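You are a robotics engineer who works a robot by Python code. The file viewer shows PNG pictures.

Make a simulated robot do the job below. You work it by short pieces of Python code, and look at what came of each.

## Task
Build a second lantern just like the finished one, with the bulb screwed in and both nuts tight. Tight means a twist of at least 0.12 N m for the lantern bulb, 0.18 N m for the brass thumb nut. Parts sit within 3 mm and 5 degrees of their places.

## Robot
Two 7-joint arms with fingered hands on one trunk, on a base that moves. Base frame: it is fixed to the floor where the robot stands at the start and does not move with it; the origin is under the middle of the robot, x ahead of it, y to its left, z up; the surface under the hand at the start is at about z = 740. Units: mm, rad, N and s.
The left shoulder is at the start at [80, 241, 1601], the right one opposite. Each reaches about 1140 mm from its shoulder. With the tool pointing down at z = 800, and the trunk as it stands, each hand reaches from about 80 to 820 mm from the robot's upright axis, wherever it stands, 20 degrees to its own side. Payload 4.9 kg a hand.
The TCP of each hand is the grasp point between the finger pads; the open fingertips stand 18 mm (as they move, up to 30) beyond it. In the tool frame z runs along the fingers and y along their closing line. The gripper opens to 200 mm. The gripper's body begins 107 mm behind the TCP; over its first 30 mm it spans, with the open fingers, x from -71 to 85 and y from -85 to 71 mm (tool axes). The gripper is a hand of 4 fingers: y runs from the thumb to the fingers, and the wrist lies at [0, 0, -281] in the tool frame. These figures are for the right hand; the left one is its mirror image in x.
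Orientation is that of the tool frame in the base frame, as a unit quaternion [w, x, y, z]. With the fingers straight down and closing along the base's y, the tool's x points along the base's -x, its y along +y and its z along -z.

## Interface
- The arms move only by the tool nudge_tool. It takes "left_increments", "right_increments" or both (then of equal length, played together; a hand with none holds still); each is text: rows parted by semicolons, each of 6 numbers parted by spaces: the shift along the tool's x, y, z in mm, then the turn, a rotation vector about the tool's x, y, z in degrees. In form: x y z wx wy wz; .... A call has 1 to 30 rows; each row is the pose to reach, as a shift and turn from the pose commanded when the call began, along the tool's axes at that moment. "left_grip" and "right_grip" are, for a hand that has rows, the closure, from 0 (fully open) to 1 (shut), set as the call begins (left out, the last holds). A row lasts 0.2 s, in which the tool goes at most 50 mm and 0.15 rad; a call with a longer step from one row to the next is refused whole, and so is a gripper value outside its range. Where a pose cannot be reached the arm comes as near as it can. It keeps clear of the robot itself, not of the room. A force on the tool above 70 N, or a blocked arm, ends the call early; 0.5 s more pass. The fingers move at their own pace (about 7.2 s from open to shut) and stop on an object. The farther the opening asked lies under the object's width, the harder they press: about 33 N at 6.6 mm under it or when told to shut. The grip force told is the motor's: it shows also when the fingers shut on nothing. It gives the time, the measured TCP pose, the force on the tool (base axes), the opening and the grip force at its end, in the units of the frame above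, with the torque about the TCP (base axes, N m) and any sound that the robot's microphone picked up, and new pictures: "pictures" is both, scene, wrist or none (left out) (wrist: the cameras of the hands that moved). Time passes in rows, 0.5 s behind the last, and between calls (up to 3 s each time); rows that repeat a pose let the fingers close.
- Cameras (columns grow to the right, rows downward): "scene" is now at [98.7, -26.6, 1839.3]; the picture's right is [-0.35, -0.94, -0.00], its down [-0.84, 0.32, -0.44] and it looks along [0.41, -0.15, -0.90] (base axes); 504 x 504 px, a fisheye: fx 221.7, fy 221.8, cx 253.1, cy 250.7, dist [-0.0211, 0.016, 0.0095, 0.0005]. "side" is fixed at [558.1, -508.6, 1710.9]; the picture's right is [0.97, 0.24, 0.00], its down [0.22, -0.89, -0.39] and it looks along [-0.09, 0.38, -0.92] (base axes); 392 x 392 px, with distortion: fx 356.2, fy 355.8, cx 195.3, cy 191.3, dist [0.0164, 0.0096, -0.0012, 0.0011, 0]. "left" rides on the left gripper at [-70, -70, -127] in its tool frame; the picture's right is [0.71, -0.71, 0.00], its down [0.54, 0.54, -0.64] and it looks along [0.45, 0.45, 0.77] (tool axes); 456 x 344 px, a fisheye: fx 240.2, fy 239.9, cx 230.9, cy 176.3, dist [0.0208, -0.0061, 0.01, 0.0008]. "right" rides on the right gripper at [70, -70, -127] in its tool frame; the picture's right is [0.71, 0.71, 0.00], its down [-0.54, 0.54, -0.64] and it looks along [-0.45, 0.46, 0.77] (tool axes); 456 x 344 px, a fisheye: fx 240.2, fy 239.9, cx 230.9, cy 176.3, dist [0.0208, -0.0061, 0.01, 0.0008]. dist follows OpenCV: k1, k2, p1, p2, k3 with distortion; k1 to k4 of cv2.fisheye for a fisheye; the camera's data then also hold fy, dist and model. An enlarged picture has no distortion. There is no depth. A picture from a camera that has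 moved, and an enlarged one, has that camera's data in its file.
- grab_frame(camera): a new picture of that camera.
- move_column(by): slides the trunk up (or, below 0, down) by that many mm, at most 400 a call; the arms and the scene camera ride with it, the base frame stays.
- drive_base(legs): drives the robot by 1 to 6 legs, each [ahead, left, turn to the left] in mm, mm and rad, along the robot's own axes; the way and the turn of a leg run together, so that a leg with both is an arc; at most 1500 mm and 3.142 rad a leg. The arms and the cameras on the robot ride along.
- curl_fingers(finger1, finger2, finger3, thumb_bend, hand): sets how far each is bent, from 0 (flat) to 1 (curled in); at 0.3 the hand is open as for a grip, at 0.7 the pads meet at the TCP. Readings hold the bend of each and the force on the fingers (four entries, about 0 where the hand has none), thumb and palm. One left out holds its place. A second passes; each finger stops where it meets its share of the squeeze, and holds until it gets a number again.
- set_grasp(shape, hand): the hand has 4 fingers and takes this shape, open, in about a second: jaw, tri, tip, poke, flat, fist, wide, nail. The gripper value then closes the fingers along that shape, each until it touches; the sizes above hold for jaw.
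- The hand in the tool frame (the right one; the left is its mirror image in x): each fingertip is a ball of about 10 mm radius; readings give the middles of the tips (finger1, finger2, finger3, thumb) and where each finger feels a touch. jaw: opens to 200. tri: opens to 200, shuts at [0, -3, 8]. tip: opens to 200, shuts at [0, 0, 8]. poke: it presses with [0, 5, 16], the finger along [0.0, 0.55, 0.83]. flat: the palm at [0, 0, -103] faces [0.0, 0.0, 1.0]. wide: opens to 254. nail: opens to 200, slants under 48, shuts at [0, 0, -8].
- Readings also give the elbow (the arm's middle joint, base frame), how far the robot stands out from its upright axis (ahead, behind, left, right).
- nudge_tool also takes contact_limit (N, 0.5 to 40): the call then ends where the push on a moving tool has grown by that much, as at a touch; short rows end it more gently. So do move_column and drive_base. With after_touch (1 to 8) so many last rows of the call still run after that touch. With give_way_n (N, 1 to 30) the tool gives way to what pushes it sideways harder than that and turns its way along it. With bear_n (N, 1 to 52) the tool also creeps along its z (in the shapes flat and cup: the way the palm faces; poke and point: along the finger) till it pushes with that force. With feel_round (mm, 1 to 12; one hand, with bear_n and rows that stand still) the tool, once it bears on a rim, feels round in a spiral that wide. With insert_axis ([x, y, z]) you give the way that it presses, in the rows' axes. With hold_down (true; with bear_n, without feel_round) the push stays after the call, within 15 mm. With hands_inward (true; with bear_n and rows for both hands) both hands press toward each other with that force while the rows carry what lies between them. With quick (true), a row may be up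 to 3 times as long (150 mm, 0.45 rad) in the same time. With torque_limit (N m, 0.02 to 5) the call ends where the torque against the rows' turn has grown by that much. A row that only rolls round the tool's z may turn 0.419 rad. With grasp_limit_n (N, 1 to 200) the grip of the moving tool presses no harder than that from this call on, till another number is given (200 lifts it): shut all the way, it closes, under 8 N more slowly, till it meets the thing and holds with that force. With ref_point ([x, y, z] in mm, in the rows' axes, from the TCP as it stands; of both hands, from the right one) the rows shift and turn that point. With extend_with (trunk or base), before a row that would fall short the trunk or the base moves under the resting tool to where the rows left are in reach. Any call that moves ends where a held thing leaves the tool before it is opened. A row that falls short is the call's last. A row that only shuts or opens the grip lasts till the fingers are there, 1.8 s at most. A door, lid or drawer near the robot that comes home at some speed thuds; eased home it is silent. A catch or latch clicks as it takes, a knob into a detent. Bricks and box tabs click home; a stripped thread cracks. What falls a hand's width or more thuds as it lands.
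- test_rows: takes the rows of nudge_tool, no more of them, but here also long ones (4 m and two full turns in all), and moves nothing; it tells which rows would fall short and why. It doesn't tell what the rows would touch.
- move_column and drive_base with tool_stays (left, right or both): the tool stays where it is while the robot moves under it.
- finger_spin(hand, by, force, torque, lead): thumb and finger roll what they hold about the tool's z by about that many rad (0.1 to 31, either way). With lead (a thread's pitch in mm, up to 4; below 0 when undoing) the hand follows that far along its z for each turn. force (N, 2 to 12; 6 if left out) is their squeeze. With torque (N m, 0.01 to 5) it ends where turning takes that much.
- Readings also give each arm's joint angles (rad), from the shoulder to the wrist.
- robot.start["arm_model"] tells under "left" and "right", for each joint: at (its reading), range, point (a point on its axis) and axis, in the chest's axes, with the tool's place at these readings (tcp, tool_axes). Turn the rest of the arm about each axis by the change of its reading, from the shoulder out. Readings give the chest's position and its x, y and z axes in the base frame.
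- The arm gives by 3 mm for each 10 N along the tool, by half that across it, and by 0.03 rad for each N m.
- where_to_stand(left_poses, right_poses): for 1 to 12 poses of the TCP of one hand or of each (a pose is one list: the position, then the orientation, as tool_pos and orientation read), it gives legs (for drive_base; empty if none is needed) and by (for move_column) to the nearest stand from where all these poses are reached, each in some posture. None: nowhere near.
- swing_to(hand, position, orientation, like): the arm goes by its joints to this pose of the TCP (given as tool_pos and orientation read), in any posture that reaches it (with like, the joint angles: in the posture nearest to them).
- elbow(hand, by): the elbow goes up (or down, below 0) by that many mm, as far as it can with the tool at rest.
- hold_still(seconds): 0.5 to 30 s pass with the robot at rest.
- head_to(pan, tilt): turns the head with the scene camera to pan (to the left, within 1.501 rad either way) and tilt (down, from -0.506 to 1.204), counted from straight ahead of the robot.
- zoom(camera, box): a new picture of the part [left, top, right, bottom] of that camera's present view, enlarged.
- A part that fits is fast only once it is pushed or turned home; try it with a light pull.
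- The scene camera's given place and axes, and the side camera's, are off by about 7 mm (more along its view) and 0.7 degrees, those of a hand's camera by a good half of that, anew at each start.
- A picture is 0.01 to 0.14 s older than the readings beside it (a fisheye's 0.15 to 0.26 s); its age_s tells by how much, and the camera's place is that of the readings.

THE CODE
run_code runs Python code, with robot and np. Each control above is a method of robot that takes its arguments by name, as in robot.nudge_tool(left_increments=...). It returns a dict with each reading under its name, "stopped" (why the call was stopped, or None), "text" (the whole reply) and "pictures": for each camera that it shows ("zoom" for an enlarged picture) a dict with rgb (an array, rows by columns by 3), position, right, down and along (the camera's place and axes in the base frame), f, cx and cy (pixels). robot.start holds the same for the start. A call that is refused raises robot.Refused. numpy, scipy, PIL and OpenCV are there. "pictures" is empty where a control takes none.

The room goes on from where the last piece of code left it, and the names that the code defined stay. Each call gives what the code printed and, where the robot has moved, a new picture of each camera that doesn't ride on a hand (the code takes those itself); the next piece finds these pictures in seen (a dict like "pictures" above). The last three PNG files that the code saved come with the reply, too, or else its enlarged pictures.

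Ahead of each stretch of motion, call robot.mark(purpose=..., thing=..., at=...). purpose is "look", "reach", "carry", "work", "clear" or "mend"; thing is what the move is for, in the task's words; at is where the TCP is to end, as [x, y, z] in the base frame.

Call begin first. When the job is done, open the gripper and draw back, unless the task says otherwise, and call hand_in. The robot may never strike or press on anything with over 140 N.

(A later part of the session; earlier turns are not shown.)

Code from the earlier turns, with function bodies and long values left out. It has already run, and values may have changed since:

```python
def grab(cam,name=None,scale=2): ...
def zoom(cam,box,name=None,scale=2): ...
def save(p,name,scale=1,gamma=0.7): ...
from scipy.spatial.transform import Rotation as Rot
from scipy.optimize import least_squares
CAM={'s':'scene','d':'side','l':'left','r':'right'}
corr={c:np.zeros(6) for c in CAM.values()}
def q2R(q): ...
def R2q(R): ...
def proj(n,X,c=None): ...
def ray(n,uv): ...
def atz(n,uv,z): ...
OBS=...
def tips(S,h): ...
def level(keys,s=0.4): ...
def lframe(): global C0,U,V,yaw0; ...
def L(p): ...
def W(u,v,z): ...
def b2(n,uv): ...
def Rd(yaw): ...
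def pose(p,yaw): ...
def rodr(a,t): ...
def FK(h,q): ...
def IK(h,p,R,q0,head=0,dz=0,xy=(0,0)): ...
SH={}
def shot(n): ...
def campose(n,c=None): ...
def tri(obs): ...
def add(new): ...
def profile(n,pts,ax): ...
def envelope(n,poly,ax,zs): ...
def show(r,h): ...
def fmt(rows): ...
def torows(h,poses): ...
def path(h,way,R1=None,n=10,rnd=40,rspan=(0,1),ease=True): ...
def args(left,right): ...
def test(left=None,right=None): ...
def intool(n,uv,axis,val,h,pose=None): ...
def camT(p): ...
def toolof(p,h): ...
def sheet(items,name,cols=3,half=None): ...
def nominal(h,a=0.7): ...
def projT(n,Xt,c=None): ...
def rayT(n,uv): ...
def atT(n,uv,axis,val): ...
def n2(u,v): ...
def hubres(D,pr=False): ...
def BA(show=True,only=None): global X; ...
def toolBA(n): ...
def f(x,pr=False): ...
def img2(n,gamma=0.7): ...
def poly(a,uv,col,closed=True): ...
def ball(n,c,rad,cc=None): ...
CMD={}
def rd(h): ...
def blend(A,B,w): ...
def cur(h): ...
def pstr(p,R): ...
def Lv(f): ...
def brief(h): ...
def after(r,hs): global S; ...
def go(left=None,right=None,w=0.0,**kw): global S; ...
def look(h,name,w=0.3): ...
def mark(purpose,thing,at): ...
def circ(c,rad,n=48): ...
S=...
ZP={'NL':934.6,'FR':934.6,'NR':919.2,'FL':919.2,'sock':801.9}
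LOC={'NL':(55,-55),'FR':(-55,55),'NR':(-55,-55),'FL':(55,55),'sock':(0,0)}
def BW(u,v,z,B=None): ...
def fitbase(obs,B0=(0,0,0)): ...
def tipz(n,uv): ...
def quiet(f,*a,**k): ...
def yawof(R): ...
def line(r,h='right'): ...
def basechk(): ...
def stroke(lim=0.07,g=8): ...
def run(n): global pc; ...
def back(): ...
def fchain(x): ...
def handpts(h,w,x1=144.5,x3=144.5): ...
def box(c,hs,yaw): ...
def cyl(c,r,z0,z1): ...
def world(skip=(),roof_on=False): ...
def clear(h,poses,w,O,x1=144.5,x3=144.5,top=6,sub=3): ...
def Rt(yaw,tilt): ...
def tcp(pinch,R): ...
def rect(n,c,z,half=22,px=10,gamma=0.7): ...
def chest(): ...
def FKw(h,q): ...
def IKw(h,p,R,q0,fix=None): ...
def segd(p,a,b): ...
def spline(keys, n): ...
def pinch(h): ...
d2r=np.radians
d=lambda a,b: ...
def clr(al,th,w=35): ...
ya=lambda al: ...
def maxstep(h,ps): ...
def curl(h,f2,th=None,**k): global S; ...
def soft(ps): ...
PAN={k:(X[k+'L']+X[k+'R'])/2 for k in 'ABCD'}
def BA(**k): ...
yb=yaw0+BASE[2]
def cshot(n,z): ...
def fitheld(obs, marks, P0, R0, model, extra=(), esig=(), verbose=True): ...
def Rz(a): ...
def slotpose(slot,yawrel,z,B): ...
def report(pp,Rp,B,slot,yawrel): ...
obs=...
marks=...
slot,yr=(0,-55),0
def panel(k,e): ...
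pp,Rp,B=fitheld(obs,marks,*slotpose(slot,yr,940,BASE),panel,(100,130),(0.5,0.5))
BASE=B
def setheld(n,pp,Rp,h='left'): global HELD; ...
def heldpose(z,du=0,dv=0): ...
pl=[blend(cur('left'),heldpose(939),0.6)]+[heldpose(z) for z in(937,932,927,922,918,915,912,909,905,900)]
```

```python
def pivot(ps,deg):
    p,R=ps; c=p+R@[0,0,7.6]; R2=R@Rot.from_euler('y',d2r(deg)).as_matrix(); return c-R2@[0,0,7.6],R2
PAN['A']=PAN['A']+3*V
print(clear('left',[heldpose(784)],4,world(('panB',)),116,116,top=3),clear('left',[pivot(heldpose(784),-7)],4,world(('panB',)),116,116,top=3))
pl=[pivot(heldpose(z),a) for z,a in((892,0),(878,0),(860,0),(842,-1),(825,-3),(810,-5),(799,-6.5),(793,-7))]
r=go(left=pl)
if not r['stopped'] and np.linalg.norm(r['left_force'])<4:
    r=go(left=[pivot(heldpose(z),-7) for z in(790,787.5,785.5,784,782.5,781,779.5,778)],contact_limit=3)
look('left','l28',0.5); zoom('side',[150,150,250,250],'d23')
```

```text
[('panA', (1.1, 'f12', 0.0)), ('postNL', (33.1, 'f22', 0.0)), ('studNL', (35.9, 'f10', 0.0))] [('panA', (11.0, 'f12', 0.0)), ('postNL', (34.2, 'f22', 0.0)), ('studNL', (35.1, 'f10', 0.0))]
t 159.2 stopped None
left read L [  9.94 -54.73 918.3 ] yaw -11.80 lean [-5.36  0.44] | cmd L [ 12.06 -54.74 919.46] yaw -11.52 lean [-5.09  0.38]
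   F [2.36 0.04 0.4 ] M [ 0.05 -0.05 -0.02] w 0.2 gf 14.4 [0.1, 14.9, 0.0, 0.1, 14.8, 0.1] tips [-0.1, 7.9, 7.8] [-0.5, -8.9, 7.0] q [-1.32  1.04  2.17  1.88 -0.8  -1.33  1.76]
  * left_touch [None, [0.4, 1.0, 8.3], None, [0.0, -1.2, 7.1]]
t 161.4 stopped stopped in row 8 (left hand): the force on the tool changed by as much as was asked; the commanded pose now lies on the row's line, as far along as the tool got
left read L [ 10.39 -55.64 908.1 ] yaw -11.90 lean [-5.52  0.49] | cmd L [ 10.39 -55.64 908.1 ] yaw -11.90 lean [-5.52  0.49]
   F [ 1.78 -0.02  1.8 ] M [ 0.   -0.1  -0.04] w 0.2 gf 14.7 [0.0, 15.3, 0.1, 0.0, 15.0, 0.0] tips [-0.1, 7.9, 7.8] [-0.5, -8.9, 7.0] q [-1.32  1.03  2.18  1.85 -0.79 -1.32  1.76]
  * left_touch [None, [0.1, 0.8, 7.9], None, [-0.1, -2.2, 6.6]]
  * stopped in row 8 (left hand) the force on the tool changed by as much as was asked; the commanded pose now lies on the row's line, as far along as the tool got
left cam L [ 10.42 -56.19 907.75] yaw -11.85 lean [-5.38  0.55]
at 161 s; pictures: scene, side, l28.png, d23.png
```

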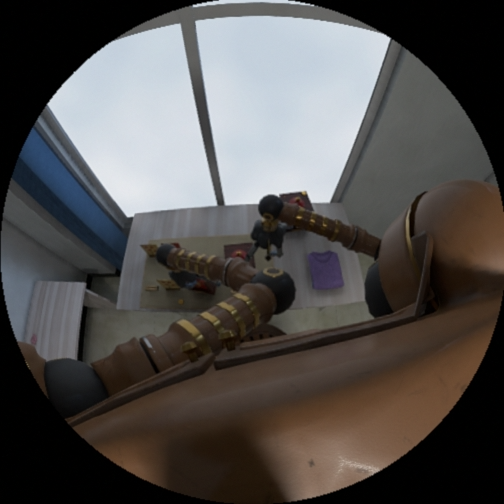

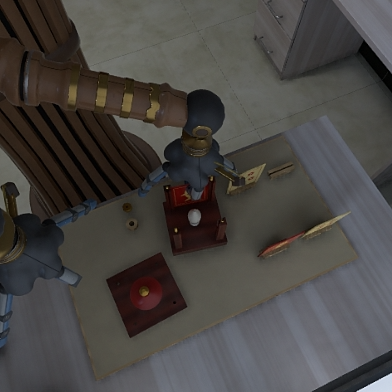

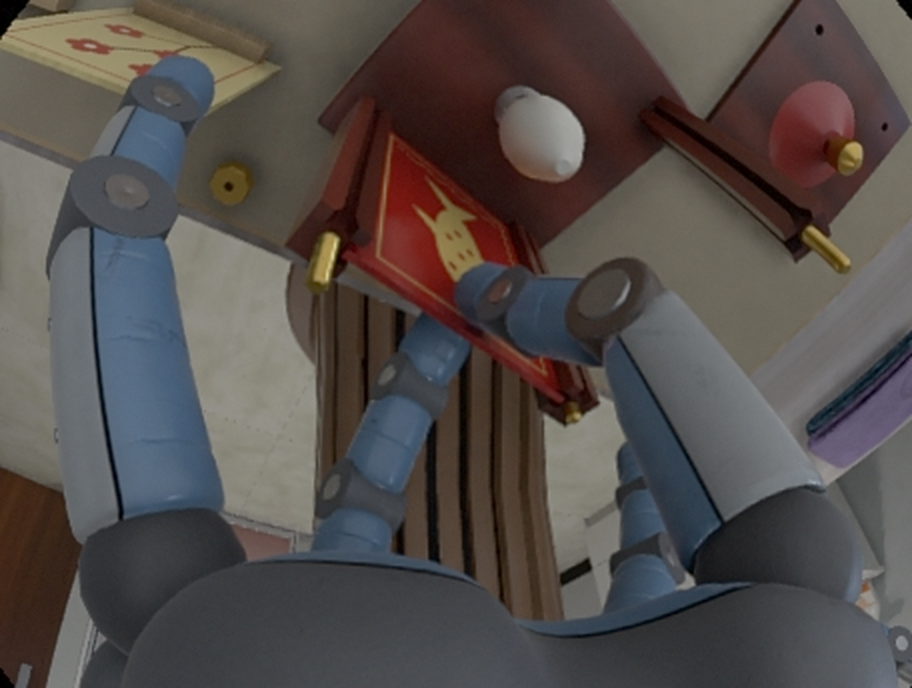

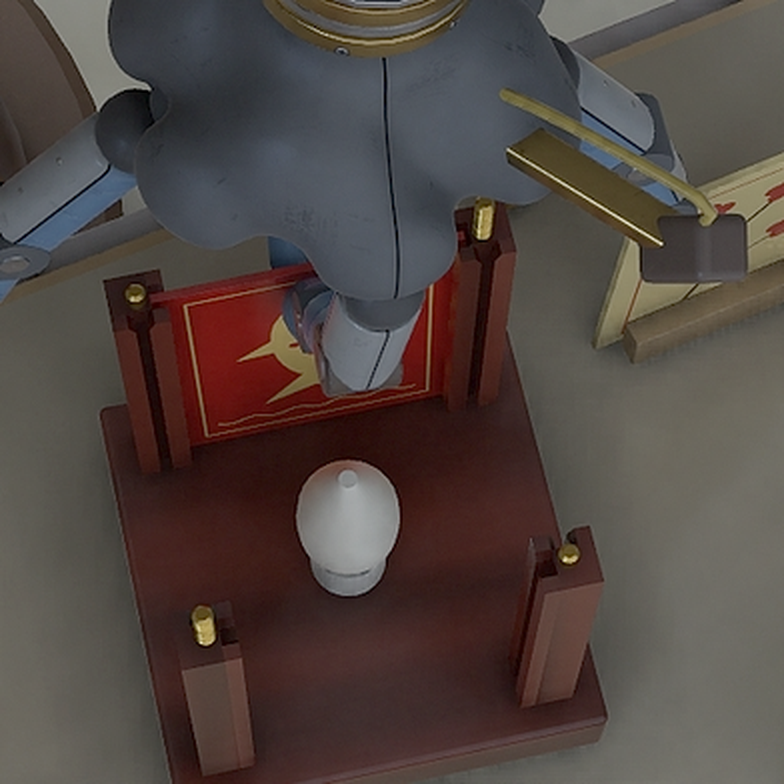

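```python
RC=Rt(yaw0-np.pi,12); print(Lv(-RC[:,2]))
p,R=cur('left'); up=(p+[0,0,105]+25*U,R)
qa,_=IKw('left',*up,np.array(S['left_joint angles']))
pC=tcp(PAN['C']+[0,0,90],RC)
qb,e=IKw('left',pC,RC,np.array([0,0.5,0,1.3,0,-1.7,-0.3]),(2,-0.3)); print(qa,qb,e)
def world2(skip=(),**k):
    O=world(tuple(skip)+tuple('pan'+c for c in DONE),**k)
    for c,(sl,yr_) in DONE.items(): O['in'+c]=box(BW(*sl,845.5),[50,1.5,65],yaw0+BASE[2]+yr_)
    return O
DONE={'B':((0,-55),0)}
ps=[FKw('left',qa+(qb-qa)*t)[:2] for t in np.linspace(0,1,13)]
for p_,R_ in ps: print(pstr(p_,R_))
print(clear('left',ps,20,world2()))
for z in(1068,910):
    for q3 in(-0.3,-0.8,-1.2):
        Rk=Rt(yb-np.pi,12); print(z,IKw('left',BW(0,55,z),Rk,qb,(2,q3)))
zoom('side',[220,130,360,270],'d24')
```

```text
[-0.21  0.    0.98]
[-1.29  1.12  2.05  2.04 -0.9  -1.48  1.69] [ 0.07  0.44 -0.3   1.33 -0.08 -1.74 -0.12] 7.271789752405305e-05
L [  35.4   -55.92 1012.93] yaw -11.88 lean [-5.45  0.52]
L [  97.76   32.19 1060.41] yaw -22.45 lean [-1.34  9.22]
L [ 152.32  102.99 1114.38] yaw -35.18 lean [ 2.78 16.19]
L [ 194.9   158.54 1167.21] yaw -48.74 lean [ 6.43 21.39]
L [ 223.84  201.42 1211.83] yaw -61.92 lean [ 9.33 24.91]
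L [ 239.67  233.83 1242.4 ] yaw -74.65 lean [11.41 26.83]
L [ 244.52  256.98 1254.85] yaw -87.83 lean [12.75 27.25]
L [ 241.21  270.83 1247.18] yaw -102.60 lean [13.49 26.2 ]
L [ 232.5   274.29 1219.6 ] yaw -119.37 lean [13.79 23.67]
L [ 220.42  265.65 1174.29] yaw -136.94 lean [13.75 19.67]
L [ 205.98  243.2  1115.13] yaw -153.28 lean [13.42 14.27]
L [ 189.1   205.85 1047.09] yaw -167.43 lean [12.81  7.62]
L [168.94 153.63 975.72] yaw -180.00 lean [11.91 -0.  ]
[('studNL', (66.6, 'th2', 0.0)), ('panC', (81.8, 'th2', 12.0)), ('postFL', (84.5, 'f12', 12.0)), ('inB', (85.7, 'th2', 0.0)), ('postNL', (86.1, 'th2', 0.0)), ('studFL', (86.4, 'f12', 12.0))]
1068 (array([-0.37,  0.19, -0.08,  1.88, -0.22, -2.  , -0.17]), np.float64(18.864448654115943))
1068 (array([ 0.13,  0.22, -0.66,  1.88, -0.08, -2.  , -0.04]), np.float64(23.52093995493372))
1068 (array([ 0.58,  0.61, -1.41,  1.86,  0.45, -2.  ,  0.45]), np.float64(1.3468266711273729))
910 (array([-0.18,  0.15, -0.3 ,  1.58, -0.17, -1.71, -0.06]), np.float64(0.00018318255189552084))
910 (array([ 0.24,  0.19, -0.8 ,  1.58, -0.07, -1.72,  0.03]), np.float64(0.0001878628193229953))
910 (array([ 0.51,  0.3 , -1.2 ,  1.58,  0.07, -1.72,  0.16]), np.float64(0.0002015543254724847))
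at 161 s; pictures: d24.png
```

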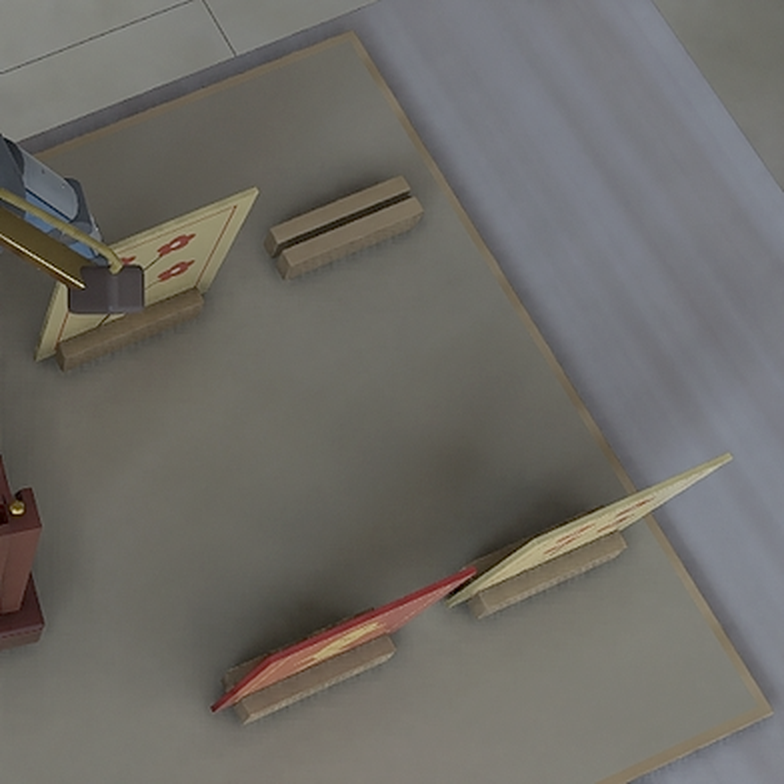

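```python
for k,uv in(('AL',(257,189)),('CL',(475,569)),('CR',(271,655)),('DL',(730,457)),('DR',(538,537))): print(k,L(atz('d24',uv,878.2))-L(atz('d1',OBS[k]['d1'][:2],878.2)))
PAN={k:(X[k+'L']+X[k+'R'])/2+3.6*V for k in 'ABCD'}
yb=yaw0+BASE[2]
def PP(p,yaw,t): R=Rt(yaw,t); return (tcp(p,R),R)
seq=[PP(BW(0,-55,990),yb,5),PP(PAN['D']+[0,0,80],yaw0,11),PP(PAN['D']-[0,0,10],yaw0,11),PP(PAN['D']+[0,0,150],yaw0,11),PP(BW(-55,0,1070),yb-np.pi/2,11),PP(BW(-55,0,900),yb-np.pi/2,11),PP(BW(-55,0,990),yb-np.pi/2,11),
PP(PAN['C']+[0,0,80],yaw0,10),PP(PAN['C']-[0,0,10],yaw0,10),PP(BW(0,55,1070),yb,10),PP(BW(0,55,900),yb,10),PP(BW(0,55,990),yb,10),PP(PAN['A']+25*U-[0,0,10],yaw0,30),PP(PAN['A']+25*U+[0,0,150],yaw0,30),PP(BW(55,25,1070),yb-np.pi/2,30),PP(BW(55,25,900),yb-np.pi/2,30)]
test(seq)
```

```text
AL [-0.01  3.99  0.  ]
CL [-0.24  3.8  -0.  ]
CR [-0.47  3.56  0.  ]
DL [-0.05  4.06  0.  ]
DR [0.11 4.   0.  ]
every row is in reach
left fingertips at the last pose, as now bent (base frame): [[596.0, -309.0, 843.0], [558.0, -215.0, 900.0], [507.0, -130.0, 959.0], [544.0, -222.0, 900.0]]
at 161 s; pictures: scene, side
```

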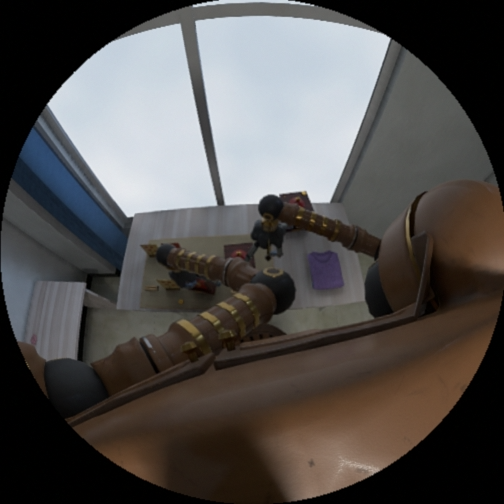

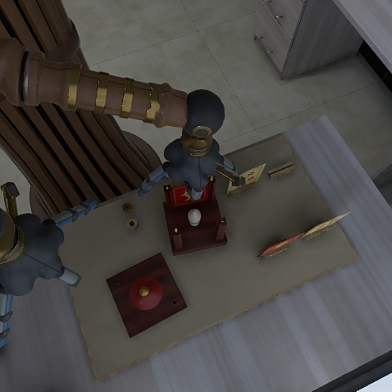

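```python
PAN={k:(X[k+'L']+X[k+'R'])/2+3.0*V for k in 'ABCD'}
def spl(h,keys,n):
    # keys after the present pose: (t, pinch, yaw, tilt); the present pose's extra lean fades out
    p,R=cur(h); y=yawof(R); y+=2*np.pi*round((keys[0][2]-y)/(2*np.pi)); t=np.degrees(Rot.from_matrix(Rd(y).T@R).as_rotvec()[1]); E=Rot.from_matrix(Rt(y,t).T@R).as_rotvec()
    ps=spline([(0,pinch(h),y,t)]+keys,n); out=[]
    for i,(q,Q) in enumerate(ps):
        c=q+Q@[0,0,8.2]; Q=Q@Rot.from_rotvec(E*np.clip((n*0.7-i)/(n*0.7-3),0,1)).as_matrix(); out.append((tcp(c,Q),Q))
    return out
def state(h):
    p,R=cur(h); y=yawof(R); return pinch(h),y,np.degrees(Rot.from_matrix(Rd(y).T@R).as_rotvec()[1])
p0,y0,t0=state('left'); g=PAN['D']-[0,0,10.5]
pl=spl('left',[(2,p0+[0,0,1],y0,t0),(3,p0+[0,0,8],y0,t0),(6,p0+[0,0,82]+12*V+10*U,y0,t0),(11,W(190,95,975),yaw0-0.05,9),(15,g+[0,0,60],yaw0,12),(18,g+[0,0,0.5],yaw0,12),(19,g,yaw0,12)],19)
print(maxstep('left',pl),clear('left',pl[2:],22,world2()),clear('left',pl[2:10],10,world2(),116,116,top=3))
mark('reach','yellow panel',pl[-1][0])
r=go(left=pl,left_grip=0.89,w=0.3)
look('left','l29'); zoom('left',[110,50,350,290],'l30')
print(proj('l30',X['DL']+4*V),proj('l30',X['DR']+4*V))
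```

```text
(np.float64(54.79228788807312), np.float64(0.04538171418590366)) [('inB', (8.8, 'th2', 0.0)), ('panD', (9.0, 'f22', 16.0)), ('panC', (29.7, 'f32', 16.0)), ('panA', (30.1, 'f12', 0.0)), ('studNL', (36.3, 'f22', 4.7)), ('postNR', (36.8, 'th2', 0.0))] [('inB', (2.8, 'th2', 0.0)), ('panA', (14.9, 'f12', 0.0)), ('postNR', (35.8, 'th2', 0.0))]
Traceback (most recent call last):
  File "code72", line 16, in <module>
    r=go(left=pl,left_grip=0.89,w=0.3)
  File "code30", line 27, in go
    r=robot.nudge_tool(**args(left,right),**kw); S=r; hs=[]
Refused: row 9 steps farther than a row can; nothing moved
at 161 s; pictures: scene, side
```

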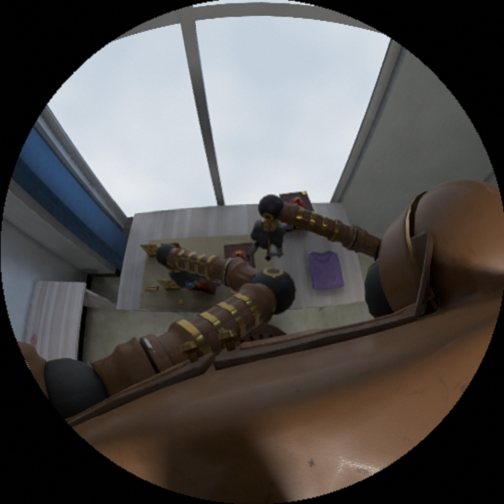

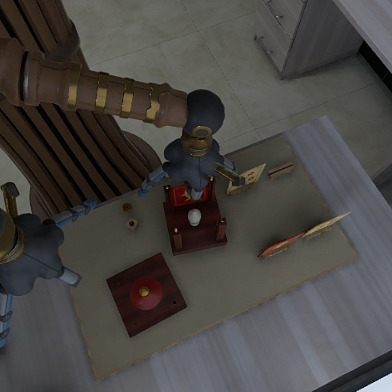

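```python
pl=spl('left',[(2,p0+[0,0,0.7],y0,t0),(3,p0+[0,0,5],y0,t0),(6,p0+[0,0,80]+12*V+10*U,y0,t0),(12.5,W(190,95,975),yaw0-0.05,9),(17,g+[0,0,55],yaw0,12),(20,g+[0,0,0.7],yaw0,12),(21,g,yaw0,12)],21)
print(maxstep('left',pl))
mark('reach','yellow panel',pl[-1][0])
r=go(left=pl,left_grip=0.89,w=0.3)
look('left','l29'); zoom('left',[110,50,350,290],'l30'); zoom('side',[150,150,250,250],'d25')
print(proj('l30',X['DL']+4*V),proj('l30',X['DR']+4*V))
```

```text
(np.float64(42.05447196500393), np.float64(0.03521969954986937))
t 167.4 stopped None
left read L [302.83 155.74 876.3 ] yaw -0.01 lean [-11.68   0.01] | cmd L [302.06 155.69 876.  ] yaw -0.00 lean [-11.84   0.  ]
   F [-0.88 -0.17 -0.5 ] M [-0.01  0.02 -0.02] w 20.4 gf 0.1 [0.1, 0.0, 0.0, 0.0, 0.0, 0.1] tips [-0.5, 21.0, 8.2] [0.2, -20.1, 9.3] q [-0.12  1.    1.6   0.59 -1.11 -1.25  2.21]
left cam L [305.21 153.29 876.39] yaw -0.02 lean [-11.47  -0.01]
[303.09 328.56] [630.03 538.47]
at 167 s; pictures: scene, side, l29.png, l30.png, d25.png
```

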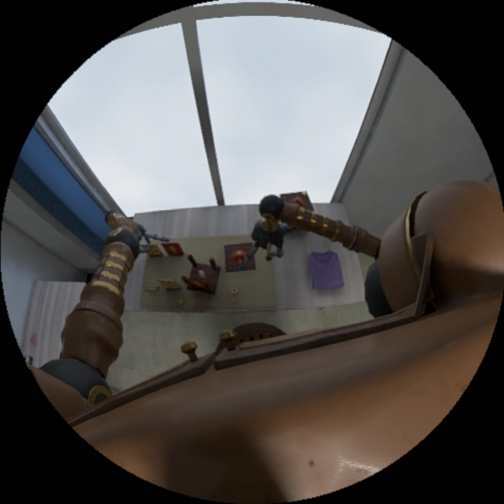

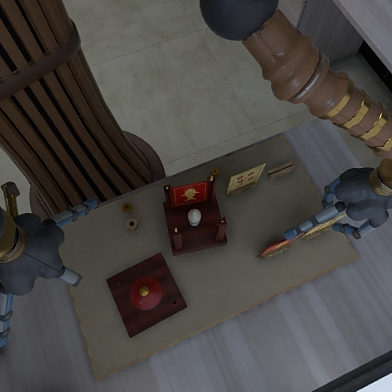

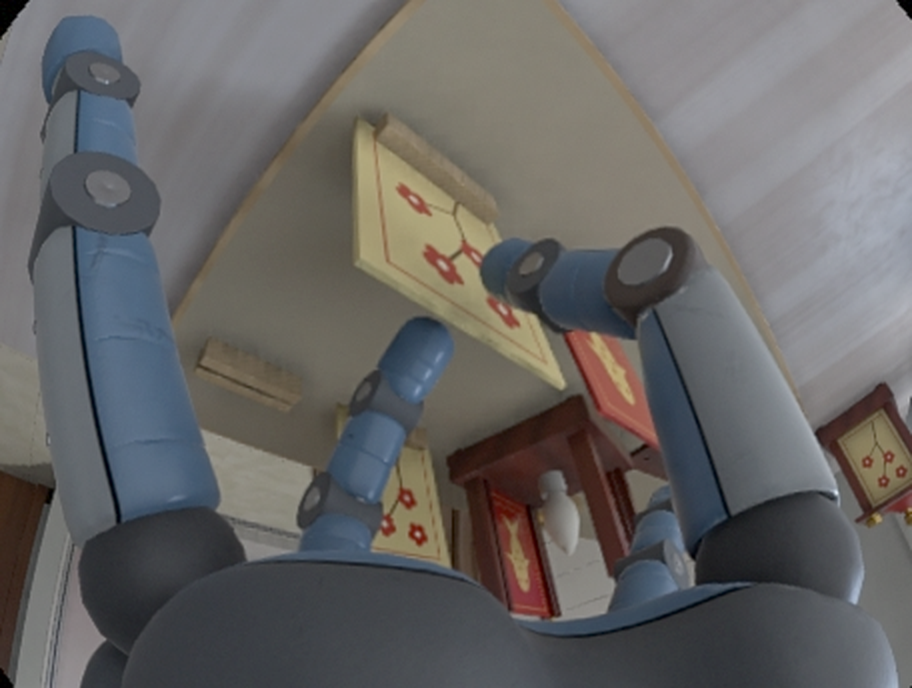

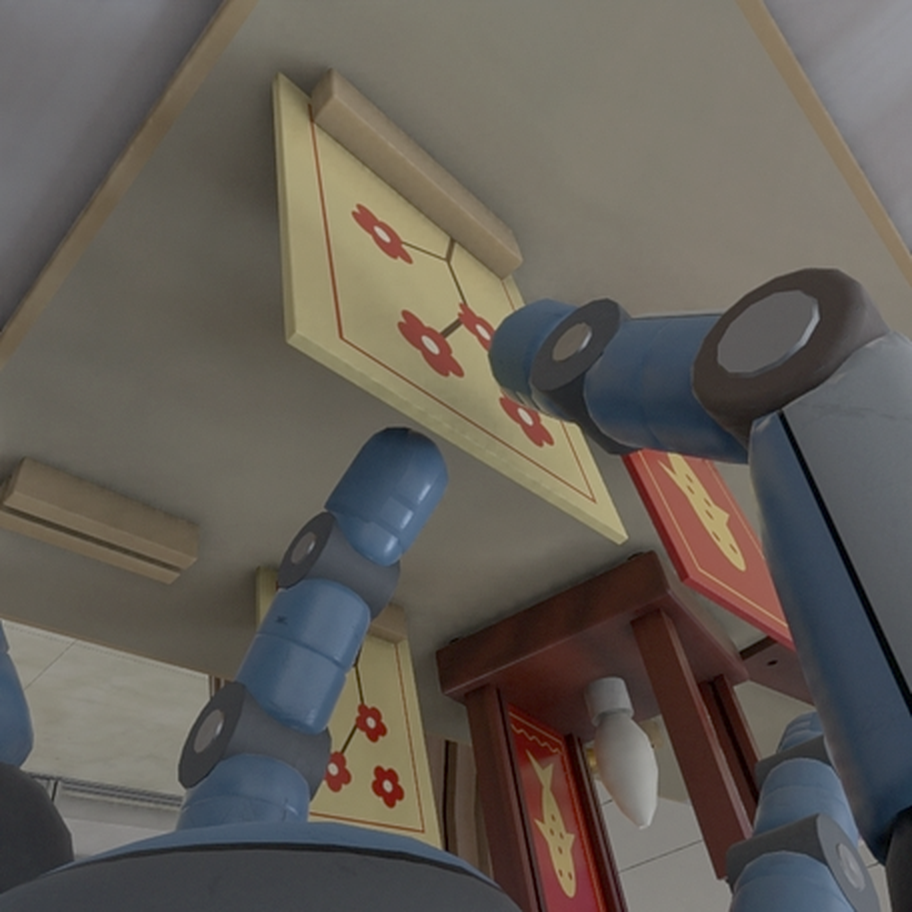

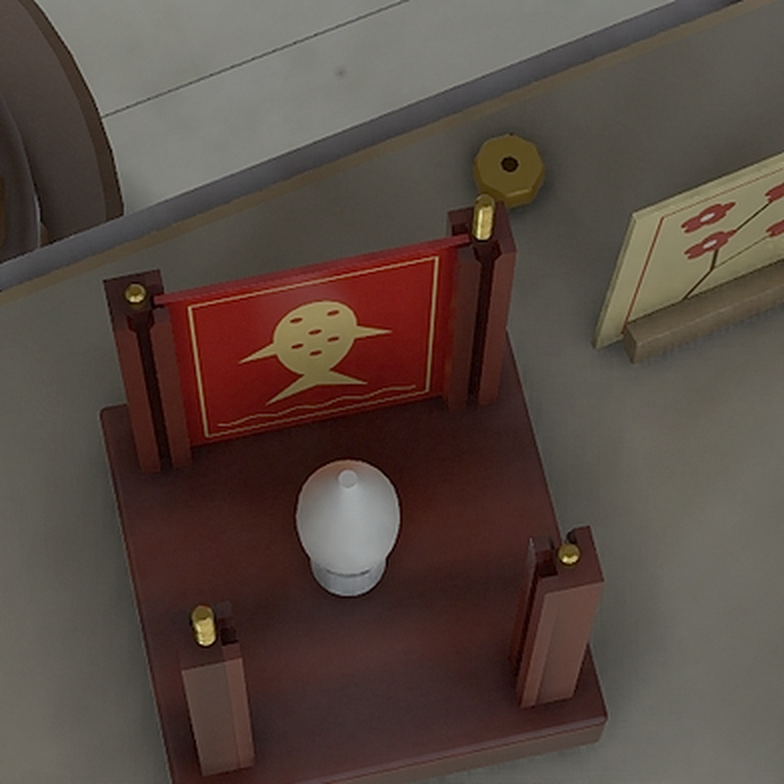

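```python
def closeon(h,shift,lim=15,val=1):
    p,R=cur(h); tg=p+R@np.array(shift)
    return go(**{h:[(p+(tg-p)*0.8,R),(tg,R),(tg,R),(tg,R)],h+'_grip':val},grasp_limit_n=lim)
def carry(h,keys,n,end):
    # like spl, but ends exactly in the pose `end`
    ps=spl(h,keys,n); p1,R1=ps[-1]; E=Rot.from_matrix(R1.T@end[1]).as_rotvec(); dp=end[0]-p1; out=[]
    for i,(q,Q) in enumerate(ps):
        k=np.clip((i-n*0.35)/(n*0.5),0,1); out.append((q+k*dp,Q@Rot.from_rotvec(k*E).as_matrix()))
    return out
r=closeon('left',[1.3,-0.6,0])
assert r['left_finger forces'][1]>8
slot,yr=(-55,0),-np.pi/2
p0,y0,t0=state('left'); ye=yb+yr; end=heldpose(940); pe=end[0]+end[1]@[0,0,8.2]
pl=carry('left',[(2,p0+[0,0,22],y0,t0),(6,p0+[0,0,150]-10*U-10*V,y0-0.05,t0),(12,W(140,85,1078),yaw0-0.85,12),(18,pe+[0,0,14]+10*U,ye+0.06,12),(21,pe+[0,0,0.4],ye,12),(22,pe,ye,12)],22,end)
print(maxstep('left',pl)); t=robot.test_rows(**args(pl,None))['text']; print(t[:200]); assert t.startswith('every')
mark('carry','yellow panel',heldpose(781)[0])
r=go(left=pl,w=0.2)
look('left','l31'); zoom('left',[155,35,285,165],'l32'); zoom('side',[130,160,250,280],'d26')
```

```text
t 168.7 stopped None
left read L [302.18 154.61 875.1 ] yaw 0.34 lean [-11.79   0.01] | cmd L [301.73 155.57 876.38] yaw -0.01 lean [-11.73   0.  ]
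   F [-0.6  -0.21  0.4 ] M [-0.01  0.    0.  ] w 0.2 gf 14.8 [0.0, 10.2, 0.0, 0.0, 10.1, 0.0] tips [-0.4, 9.4, 7.9] [-0.2, -6.9, 7.7] q [-0.13  1.    1.6   0.6  -1.11 -1.25  2.22]
  * left_mean force [0.24, 0.11, 0.48]
  * left_touch [None, [0.3, 3.0, 7.2], None, [-0.3, 0.0, 8.9]]
  * right_mean force [0.12, -0.18, 0.15]
(np.float64(44.66520545227806), np.float64(0.17776381591356022))
every row is in reach
left fingertips at the last pose, as now bent (base frame): [[502.0, -373.0, 1044.0], [451.0, -243.0, 1058.0], [384.0, -128.0, 1102.0], [435.0, -251.0, 1059.0]]
Traceback (most recent call last):
  File "code74", line 18, in <module>
    r=go(left=pl,w=0.2)
  File "code30", line 27, in go
    r=robot.nudge_tool(**args(left,right),**kw); S=r; hs=[]
Refused: row 10 steps farther than a row can; nothing moved
at 169 s; pictures: scene, side
```

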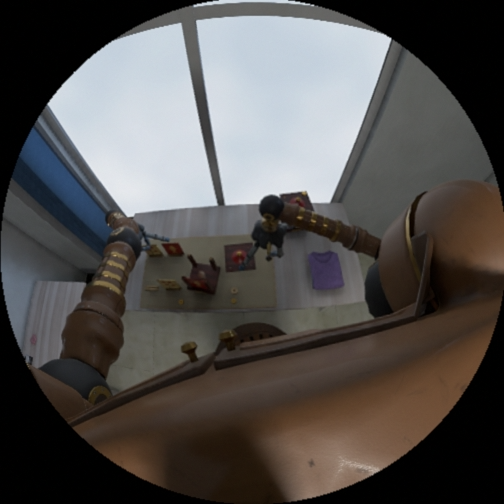

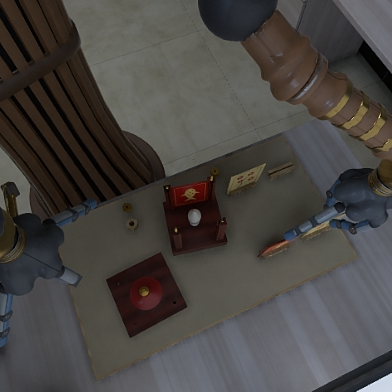

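```python
def retime(h,ps):
    a=[cur(h)]+ps
    c=[max(1,np.linalg.norm(q[0]-p[0])/45,np.linalg.norm(Rot.from_matrix(p[1].T@q[1]).as_rotvec())/0.135) for p,q in zip(a,a[1:])]
    if max(c)==1: return ps
    T=np.r_[0,np.cumsum(c)]; n=int(np.ceil(T[-1])); out=[]
    for t in np.linspace(0,T[-1],n+1)[1:]:
        i=min(np.searchsorted(T,t)-1,len(ps)-1); out.append(blend(a[i],a[i+1],(t-T[i])/(T[i+1]-T[i])))
    return out
pl=retime('left',pl); print(len(pl),maxstep('left',pl))
mark('carry','yellow panel',heldpose(781)[0])
r=go(left=pl,w=0.2)
look('left','l31'); zoom('left',[155,35,285,165],'l32'); zoom('side',[130,160,250,280],'d26')
```

```text
24 (np.float64(37.88368464323487), np.float64(0.13313483725388617))
t 174.7 stopped None
left read L [ -56.51   -7.74 1066.1 ] yaw -101.05 lean [  1.   -12.19] | cmd L [ -55.58   -8.54 1066.28] yaw -101.43 lean [  1.02 -11.93]
   F [-1.08  0.43 -1.1 ] M [ 0.    0.01 -0.02] w 0.2 gf 14.8 [0.0, 14.3, 0.0, 0.1, 14.2, 0.0] tips [-0.4, 9.4, 7.9] [-0.2, -6.9, 7.7] q [-1.44  1.    1.73  1.86 -1.15 -1.74  0.59]
  * left_touch [None, [-0.7, 3.6, 8.0], None, [-0.2, 0.1, 7.0]]
left cam L [ -55.3    -7.78 1066.57] yaw -101.16 lean [  1.09 -12.05]
at 175 s; pictures: scene, side, l31.png, l32.png, d26.png
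```

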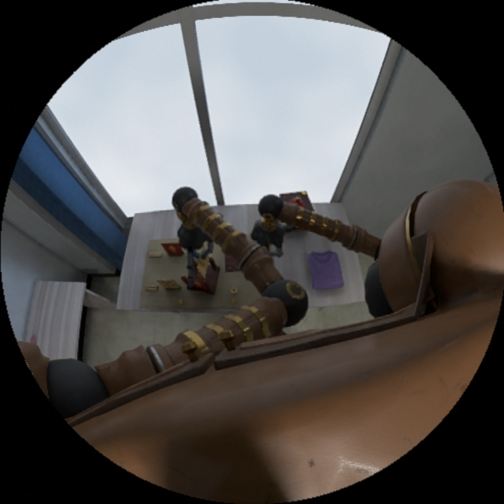

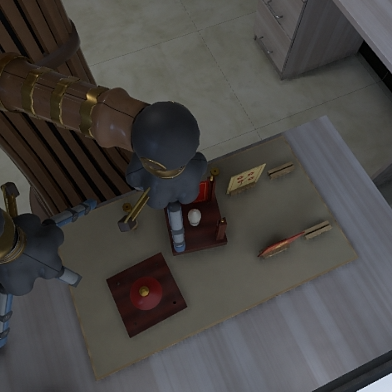

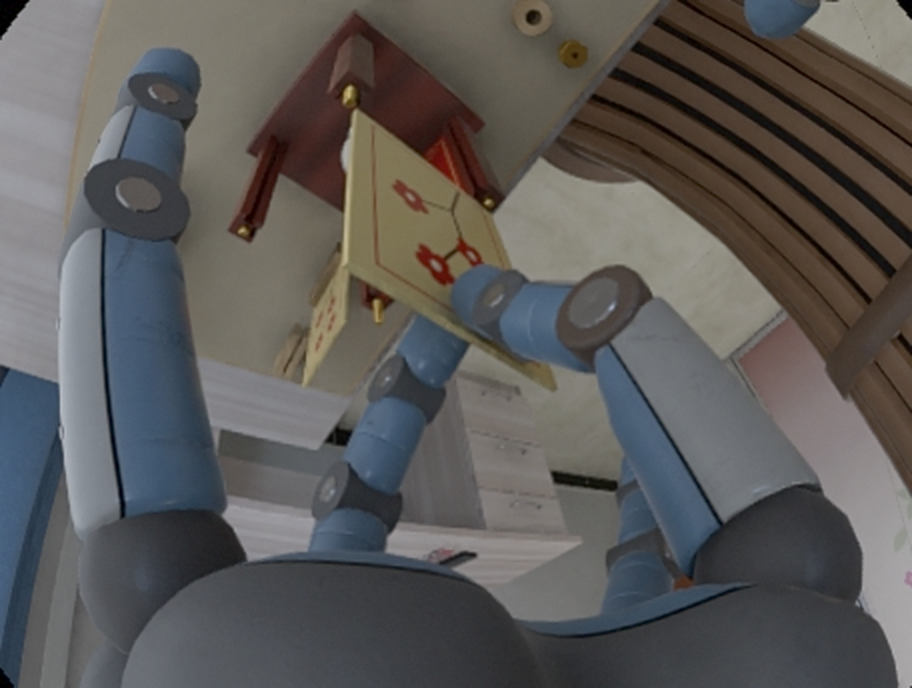

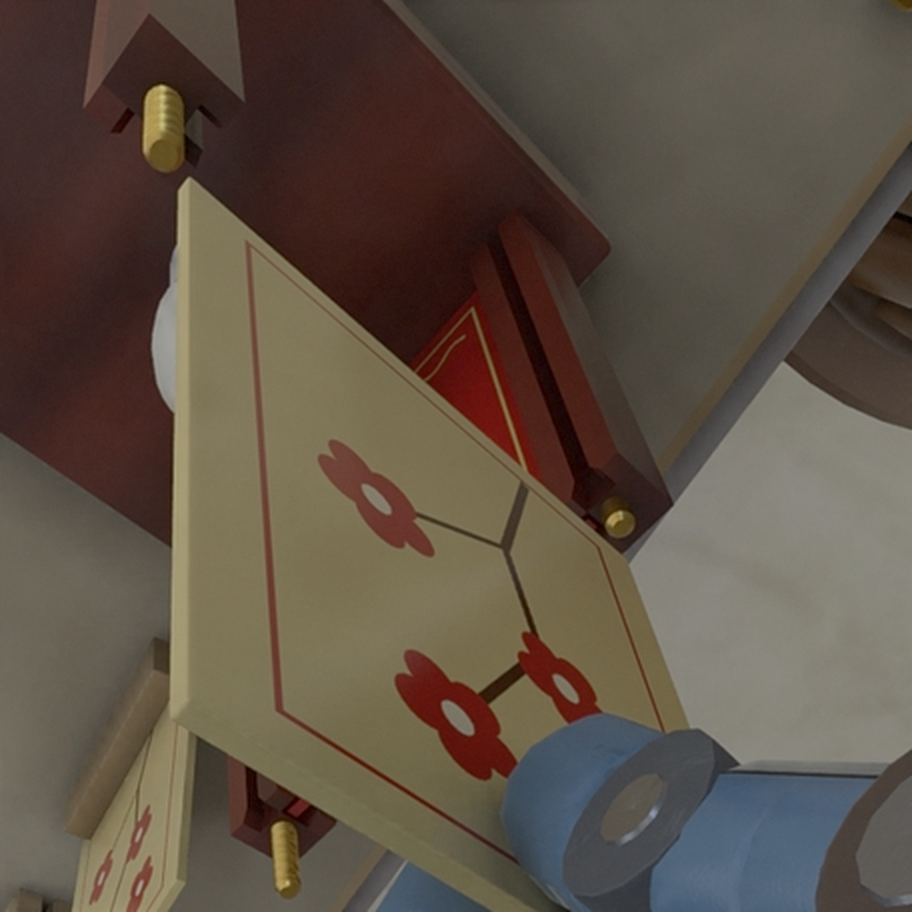

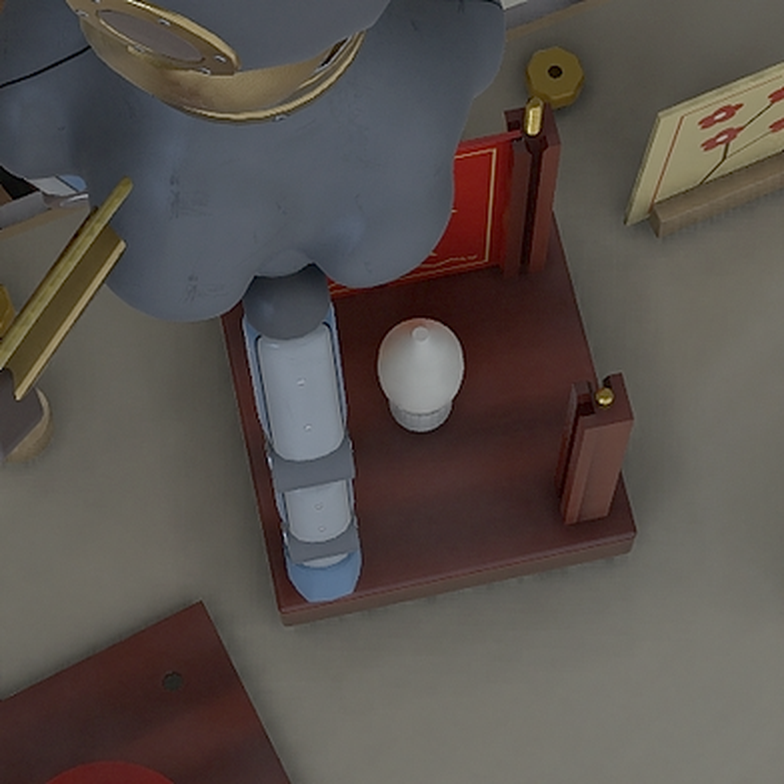

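```python
zoom('scene',[180,248,226,294],'s16'); zoom('left',[110,50,350,290],'l33')
```

```text
at 175 s; pictures: s16.png, l33.png
```

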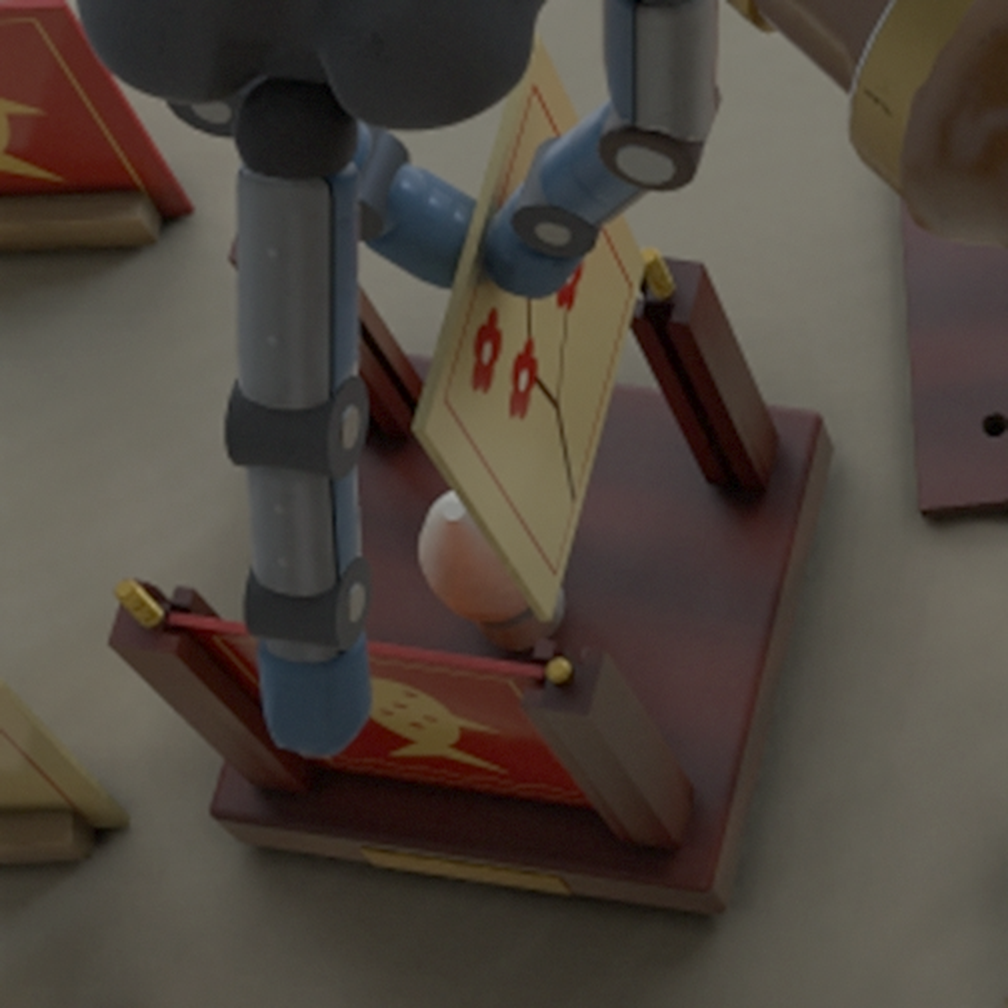

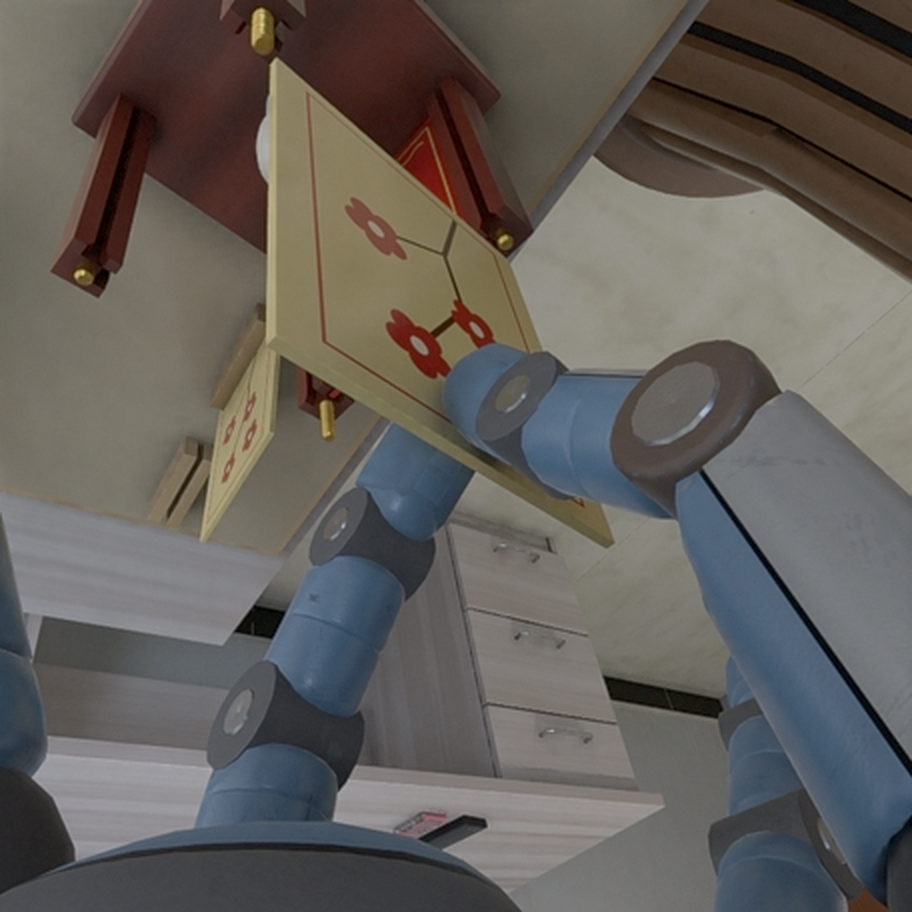

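```python
obs=[('l32',(1,-1,0),(189,176)),('l32',(1,1,0),(177,191)),('l32',(-1,-1,0),(628,558,1.5)),('l32',(1,-1,1),(188,700,1.5)),('l32',(1,1,1),(170,719)),('l33',(-1,-1,1),(613,543)),('l33',(-1,1,1),(607,549)),
('s16',(-1,-1,0),(552,621)),('s16',(-1,-1,1),(424,431)),('s16',(-1,1,1),(413,429)),('s16',(1,-1,1),(538,36,3)),('s16',(1,-1,0),(645,264,2))]
marks=[('l32','FR',(164,160)),('l32','NR',(622,525)),('l32','NL',(288,891)),('l33','FL',(84,276)),('l31','nut2',(574,55)),('s16','FR',(650,258)),('s16','NR',(558,668)),('s16','NL',(126,591)),('s16','hNL',(995,425)),('d26','NL',(534,103)),('d26','FL',(604,396)),('d26','nut1',(555,72))]
pp,Rp,B=fitheld(obs,marks,*slotpose(slot,yr,940,BASE),panel,(100,130),(0.5,0.5)); report(pp,Rp,B,slot,yr); print(pstr(*toolBA('l32')),'| cmd',pstr(*cur('left')))
```

```text
res [ 0.19 -0.23  0.72  0.23 -1.29  0.71  0.35 -0.44 -0.58  0.88  1.47 -0.49 -1.74 -0.47 -0.22  0.57  1.32  0.03 -0.38  0.2   0.67 -1.04  1.21 -0.97] [ 0.53 -3.08 -1.44  0.79  1.13  0.65  0.66  2.48  0.66  0.65 -1.45 -0.52  0.05  1.91 -0.17 -1.08 -0.31 -0.33  0.57  0.03  0.36 -0.66 -0.24  0.66]
dims [100.32 130.05] base [ -0.85  -1.07 -11.26] sd [0.31 0.3  0.44] [0.08 0.09 0.12]
corners (along, across, z): [ 51.54  -0.06 939.74] [-48.45   0.18 940.47] rot deg [-0.34  0.41 -0.14]
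L [ -56.48   -6.97 1067.74] yaw -101.18 lean [  1.06 -12.12] | cmd L [ -55.5    -8.31 1066.37] yaw -101.35 lean [  1.04 -11.96]
at 175 s; pictures: none, as the robot has not moved
```

```python
def insert(n,pp,Rp,B,thing,piv=0):
    global BASE
    BASE=B; setheld(n,pp,Rp)
    mark('carry',thing,heldpose(781)[0])
    r=go(left=[blend(cur('left'),heldpose(938),0.7)]+[heldpose(z) for z in(936,931,926,921,917,914,911,907,903,898)],contact_limit=2.5)
    if r['stopped']: return False
    k=np.array([0,0,0,0.15,0.45,0.75,0.95,1])*piv
    r=go(left=[pivot(heldpose(z),a) for z,a in zip((890,876,858,839,821,806,795,789),k)])
    if r['stopped'] or np.linalg.norm(r['left_force'])>4: return False
    r=go(left=[pivot(heldpose(z),piv) for z in(786.5,784.5,782.5,781,779.5,778,776.5,775)],contact_limit=3)
    return True
ok=insert('l32',pp,Rp,B,'yellow panel'); print(ok)
look('left','l34',0.5); zoom('scene',[180,248,226,294],'s17')
```

```text
t 177.2 stopped None
left read L [ -56.18  -10.63 1024.  ] yaw -101.16 lean [  1.02 -11.83] | cmd L [ -56.79   -9.55 1025.65] yaw -101.05 lean [  1.28 -11.66]
   F [ 0.22 -0.46 -0.6 ] M [ 0.01 -0.02  0.02] w 0.2 gf 14.7 [0.1, 14.4, 0.1, 0.0, 14.3, 0.0] tips [-0.4, 9.4, 7.9] [-0.2, -6.9, 7.7] q [-1.45  0.97  1.78  1.8  -1.09 -1.67  0.62]
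  * left_touch [None, [0.0, 2.8, 7.9], None, [-0.7, -0.6, 8.3]]
t 179.1 stopped None
left read L [-56.33  -9.62 916.5 ] yaw -101.17 lean [  1.1  -11.62] | cmd L [-56.79  -9.55 916.65] yaw -101.05 lean [  1.28 -11.66]
   F [ 0.35 -2.76  0.1 ] M [ 0.03  0.01 -0.03] w 0.2 gf 15.5 [0.0, 14.1, 0.1, 0.0, 14.1, 0.0] tips [-0.4, 9.4, 7.9] [-0.2, -6.9, 7.7] q [-1.42  0.88  1.87  1.59 -0.99 -1.5   0.72]
  * left_touch [None, [-0.3, 2.8, 8.5], None, [-0.2, 0.3, 7.7]]
t 180.8 stopped stopped in row 6 (left hand): the force on the tool changed by as much as was asked; the commanded pose now lies on the row's line, as far along as the tool got
left read L [-55.52  -8.37 908.7 ] yaw -101.17 lean [  1.1  -11.62] | cmd L [-55.52  -8.37 908.7 ] yaw -101.17 lean [  1.1  -11.62]
   F [-0.25 -0.82  0.5 ] M [ 0.02 -0.04 -0.01] w 0.2 gf 15.0 [0.0, 14.2, 0.0, 0.0, 14.6, 0.1] tips [-0.4, 9.4, 7.9] [-0.2, -6.9, 7.7] q [-1.42  0.87  1.87  1.58 -0.99 -1.49  0.72]
  * left_touch [None, [0.0, 3.2, 8.1], None, [-1.0, -0.1, 8.0]]
  * stopped in row 6 (left hand) the force on the tool changed by as much as was asked; the commanded pose now lies on the row's line, as far along as the tool got
True
left cam L [-55.87 -10.47 908.96] yaw -101.18 lean [  1.06 -11.43]
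at 181 s; pictures: scene, side, l34.png, s17.png
```

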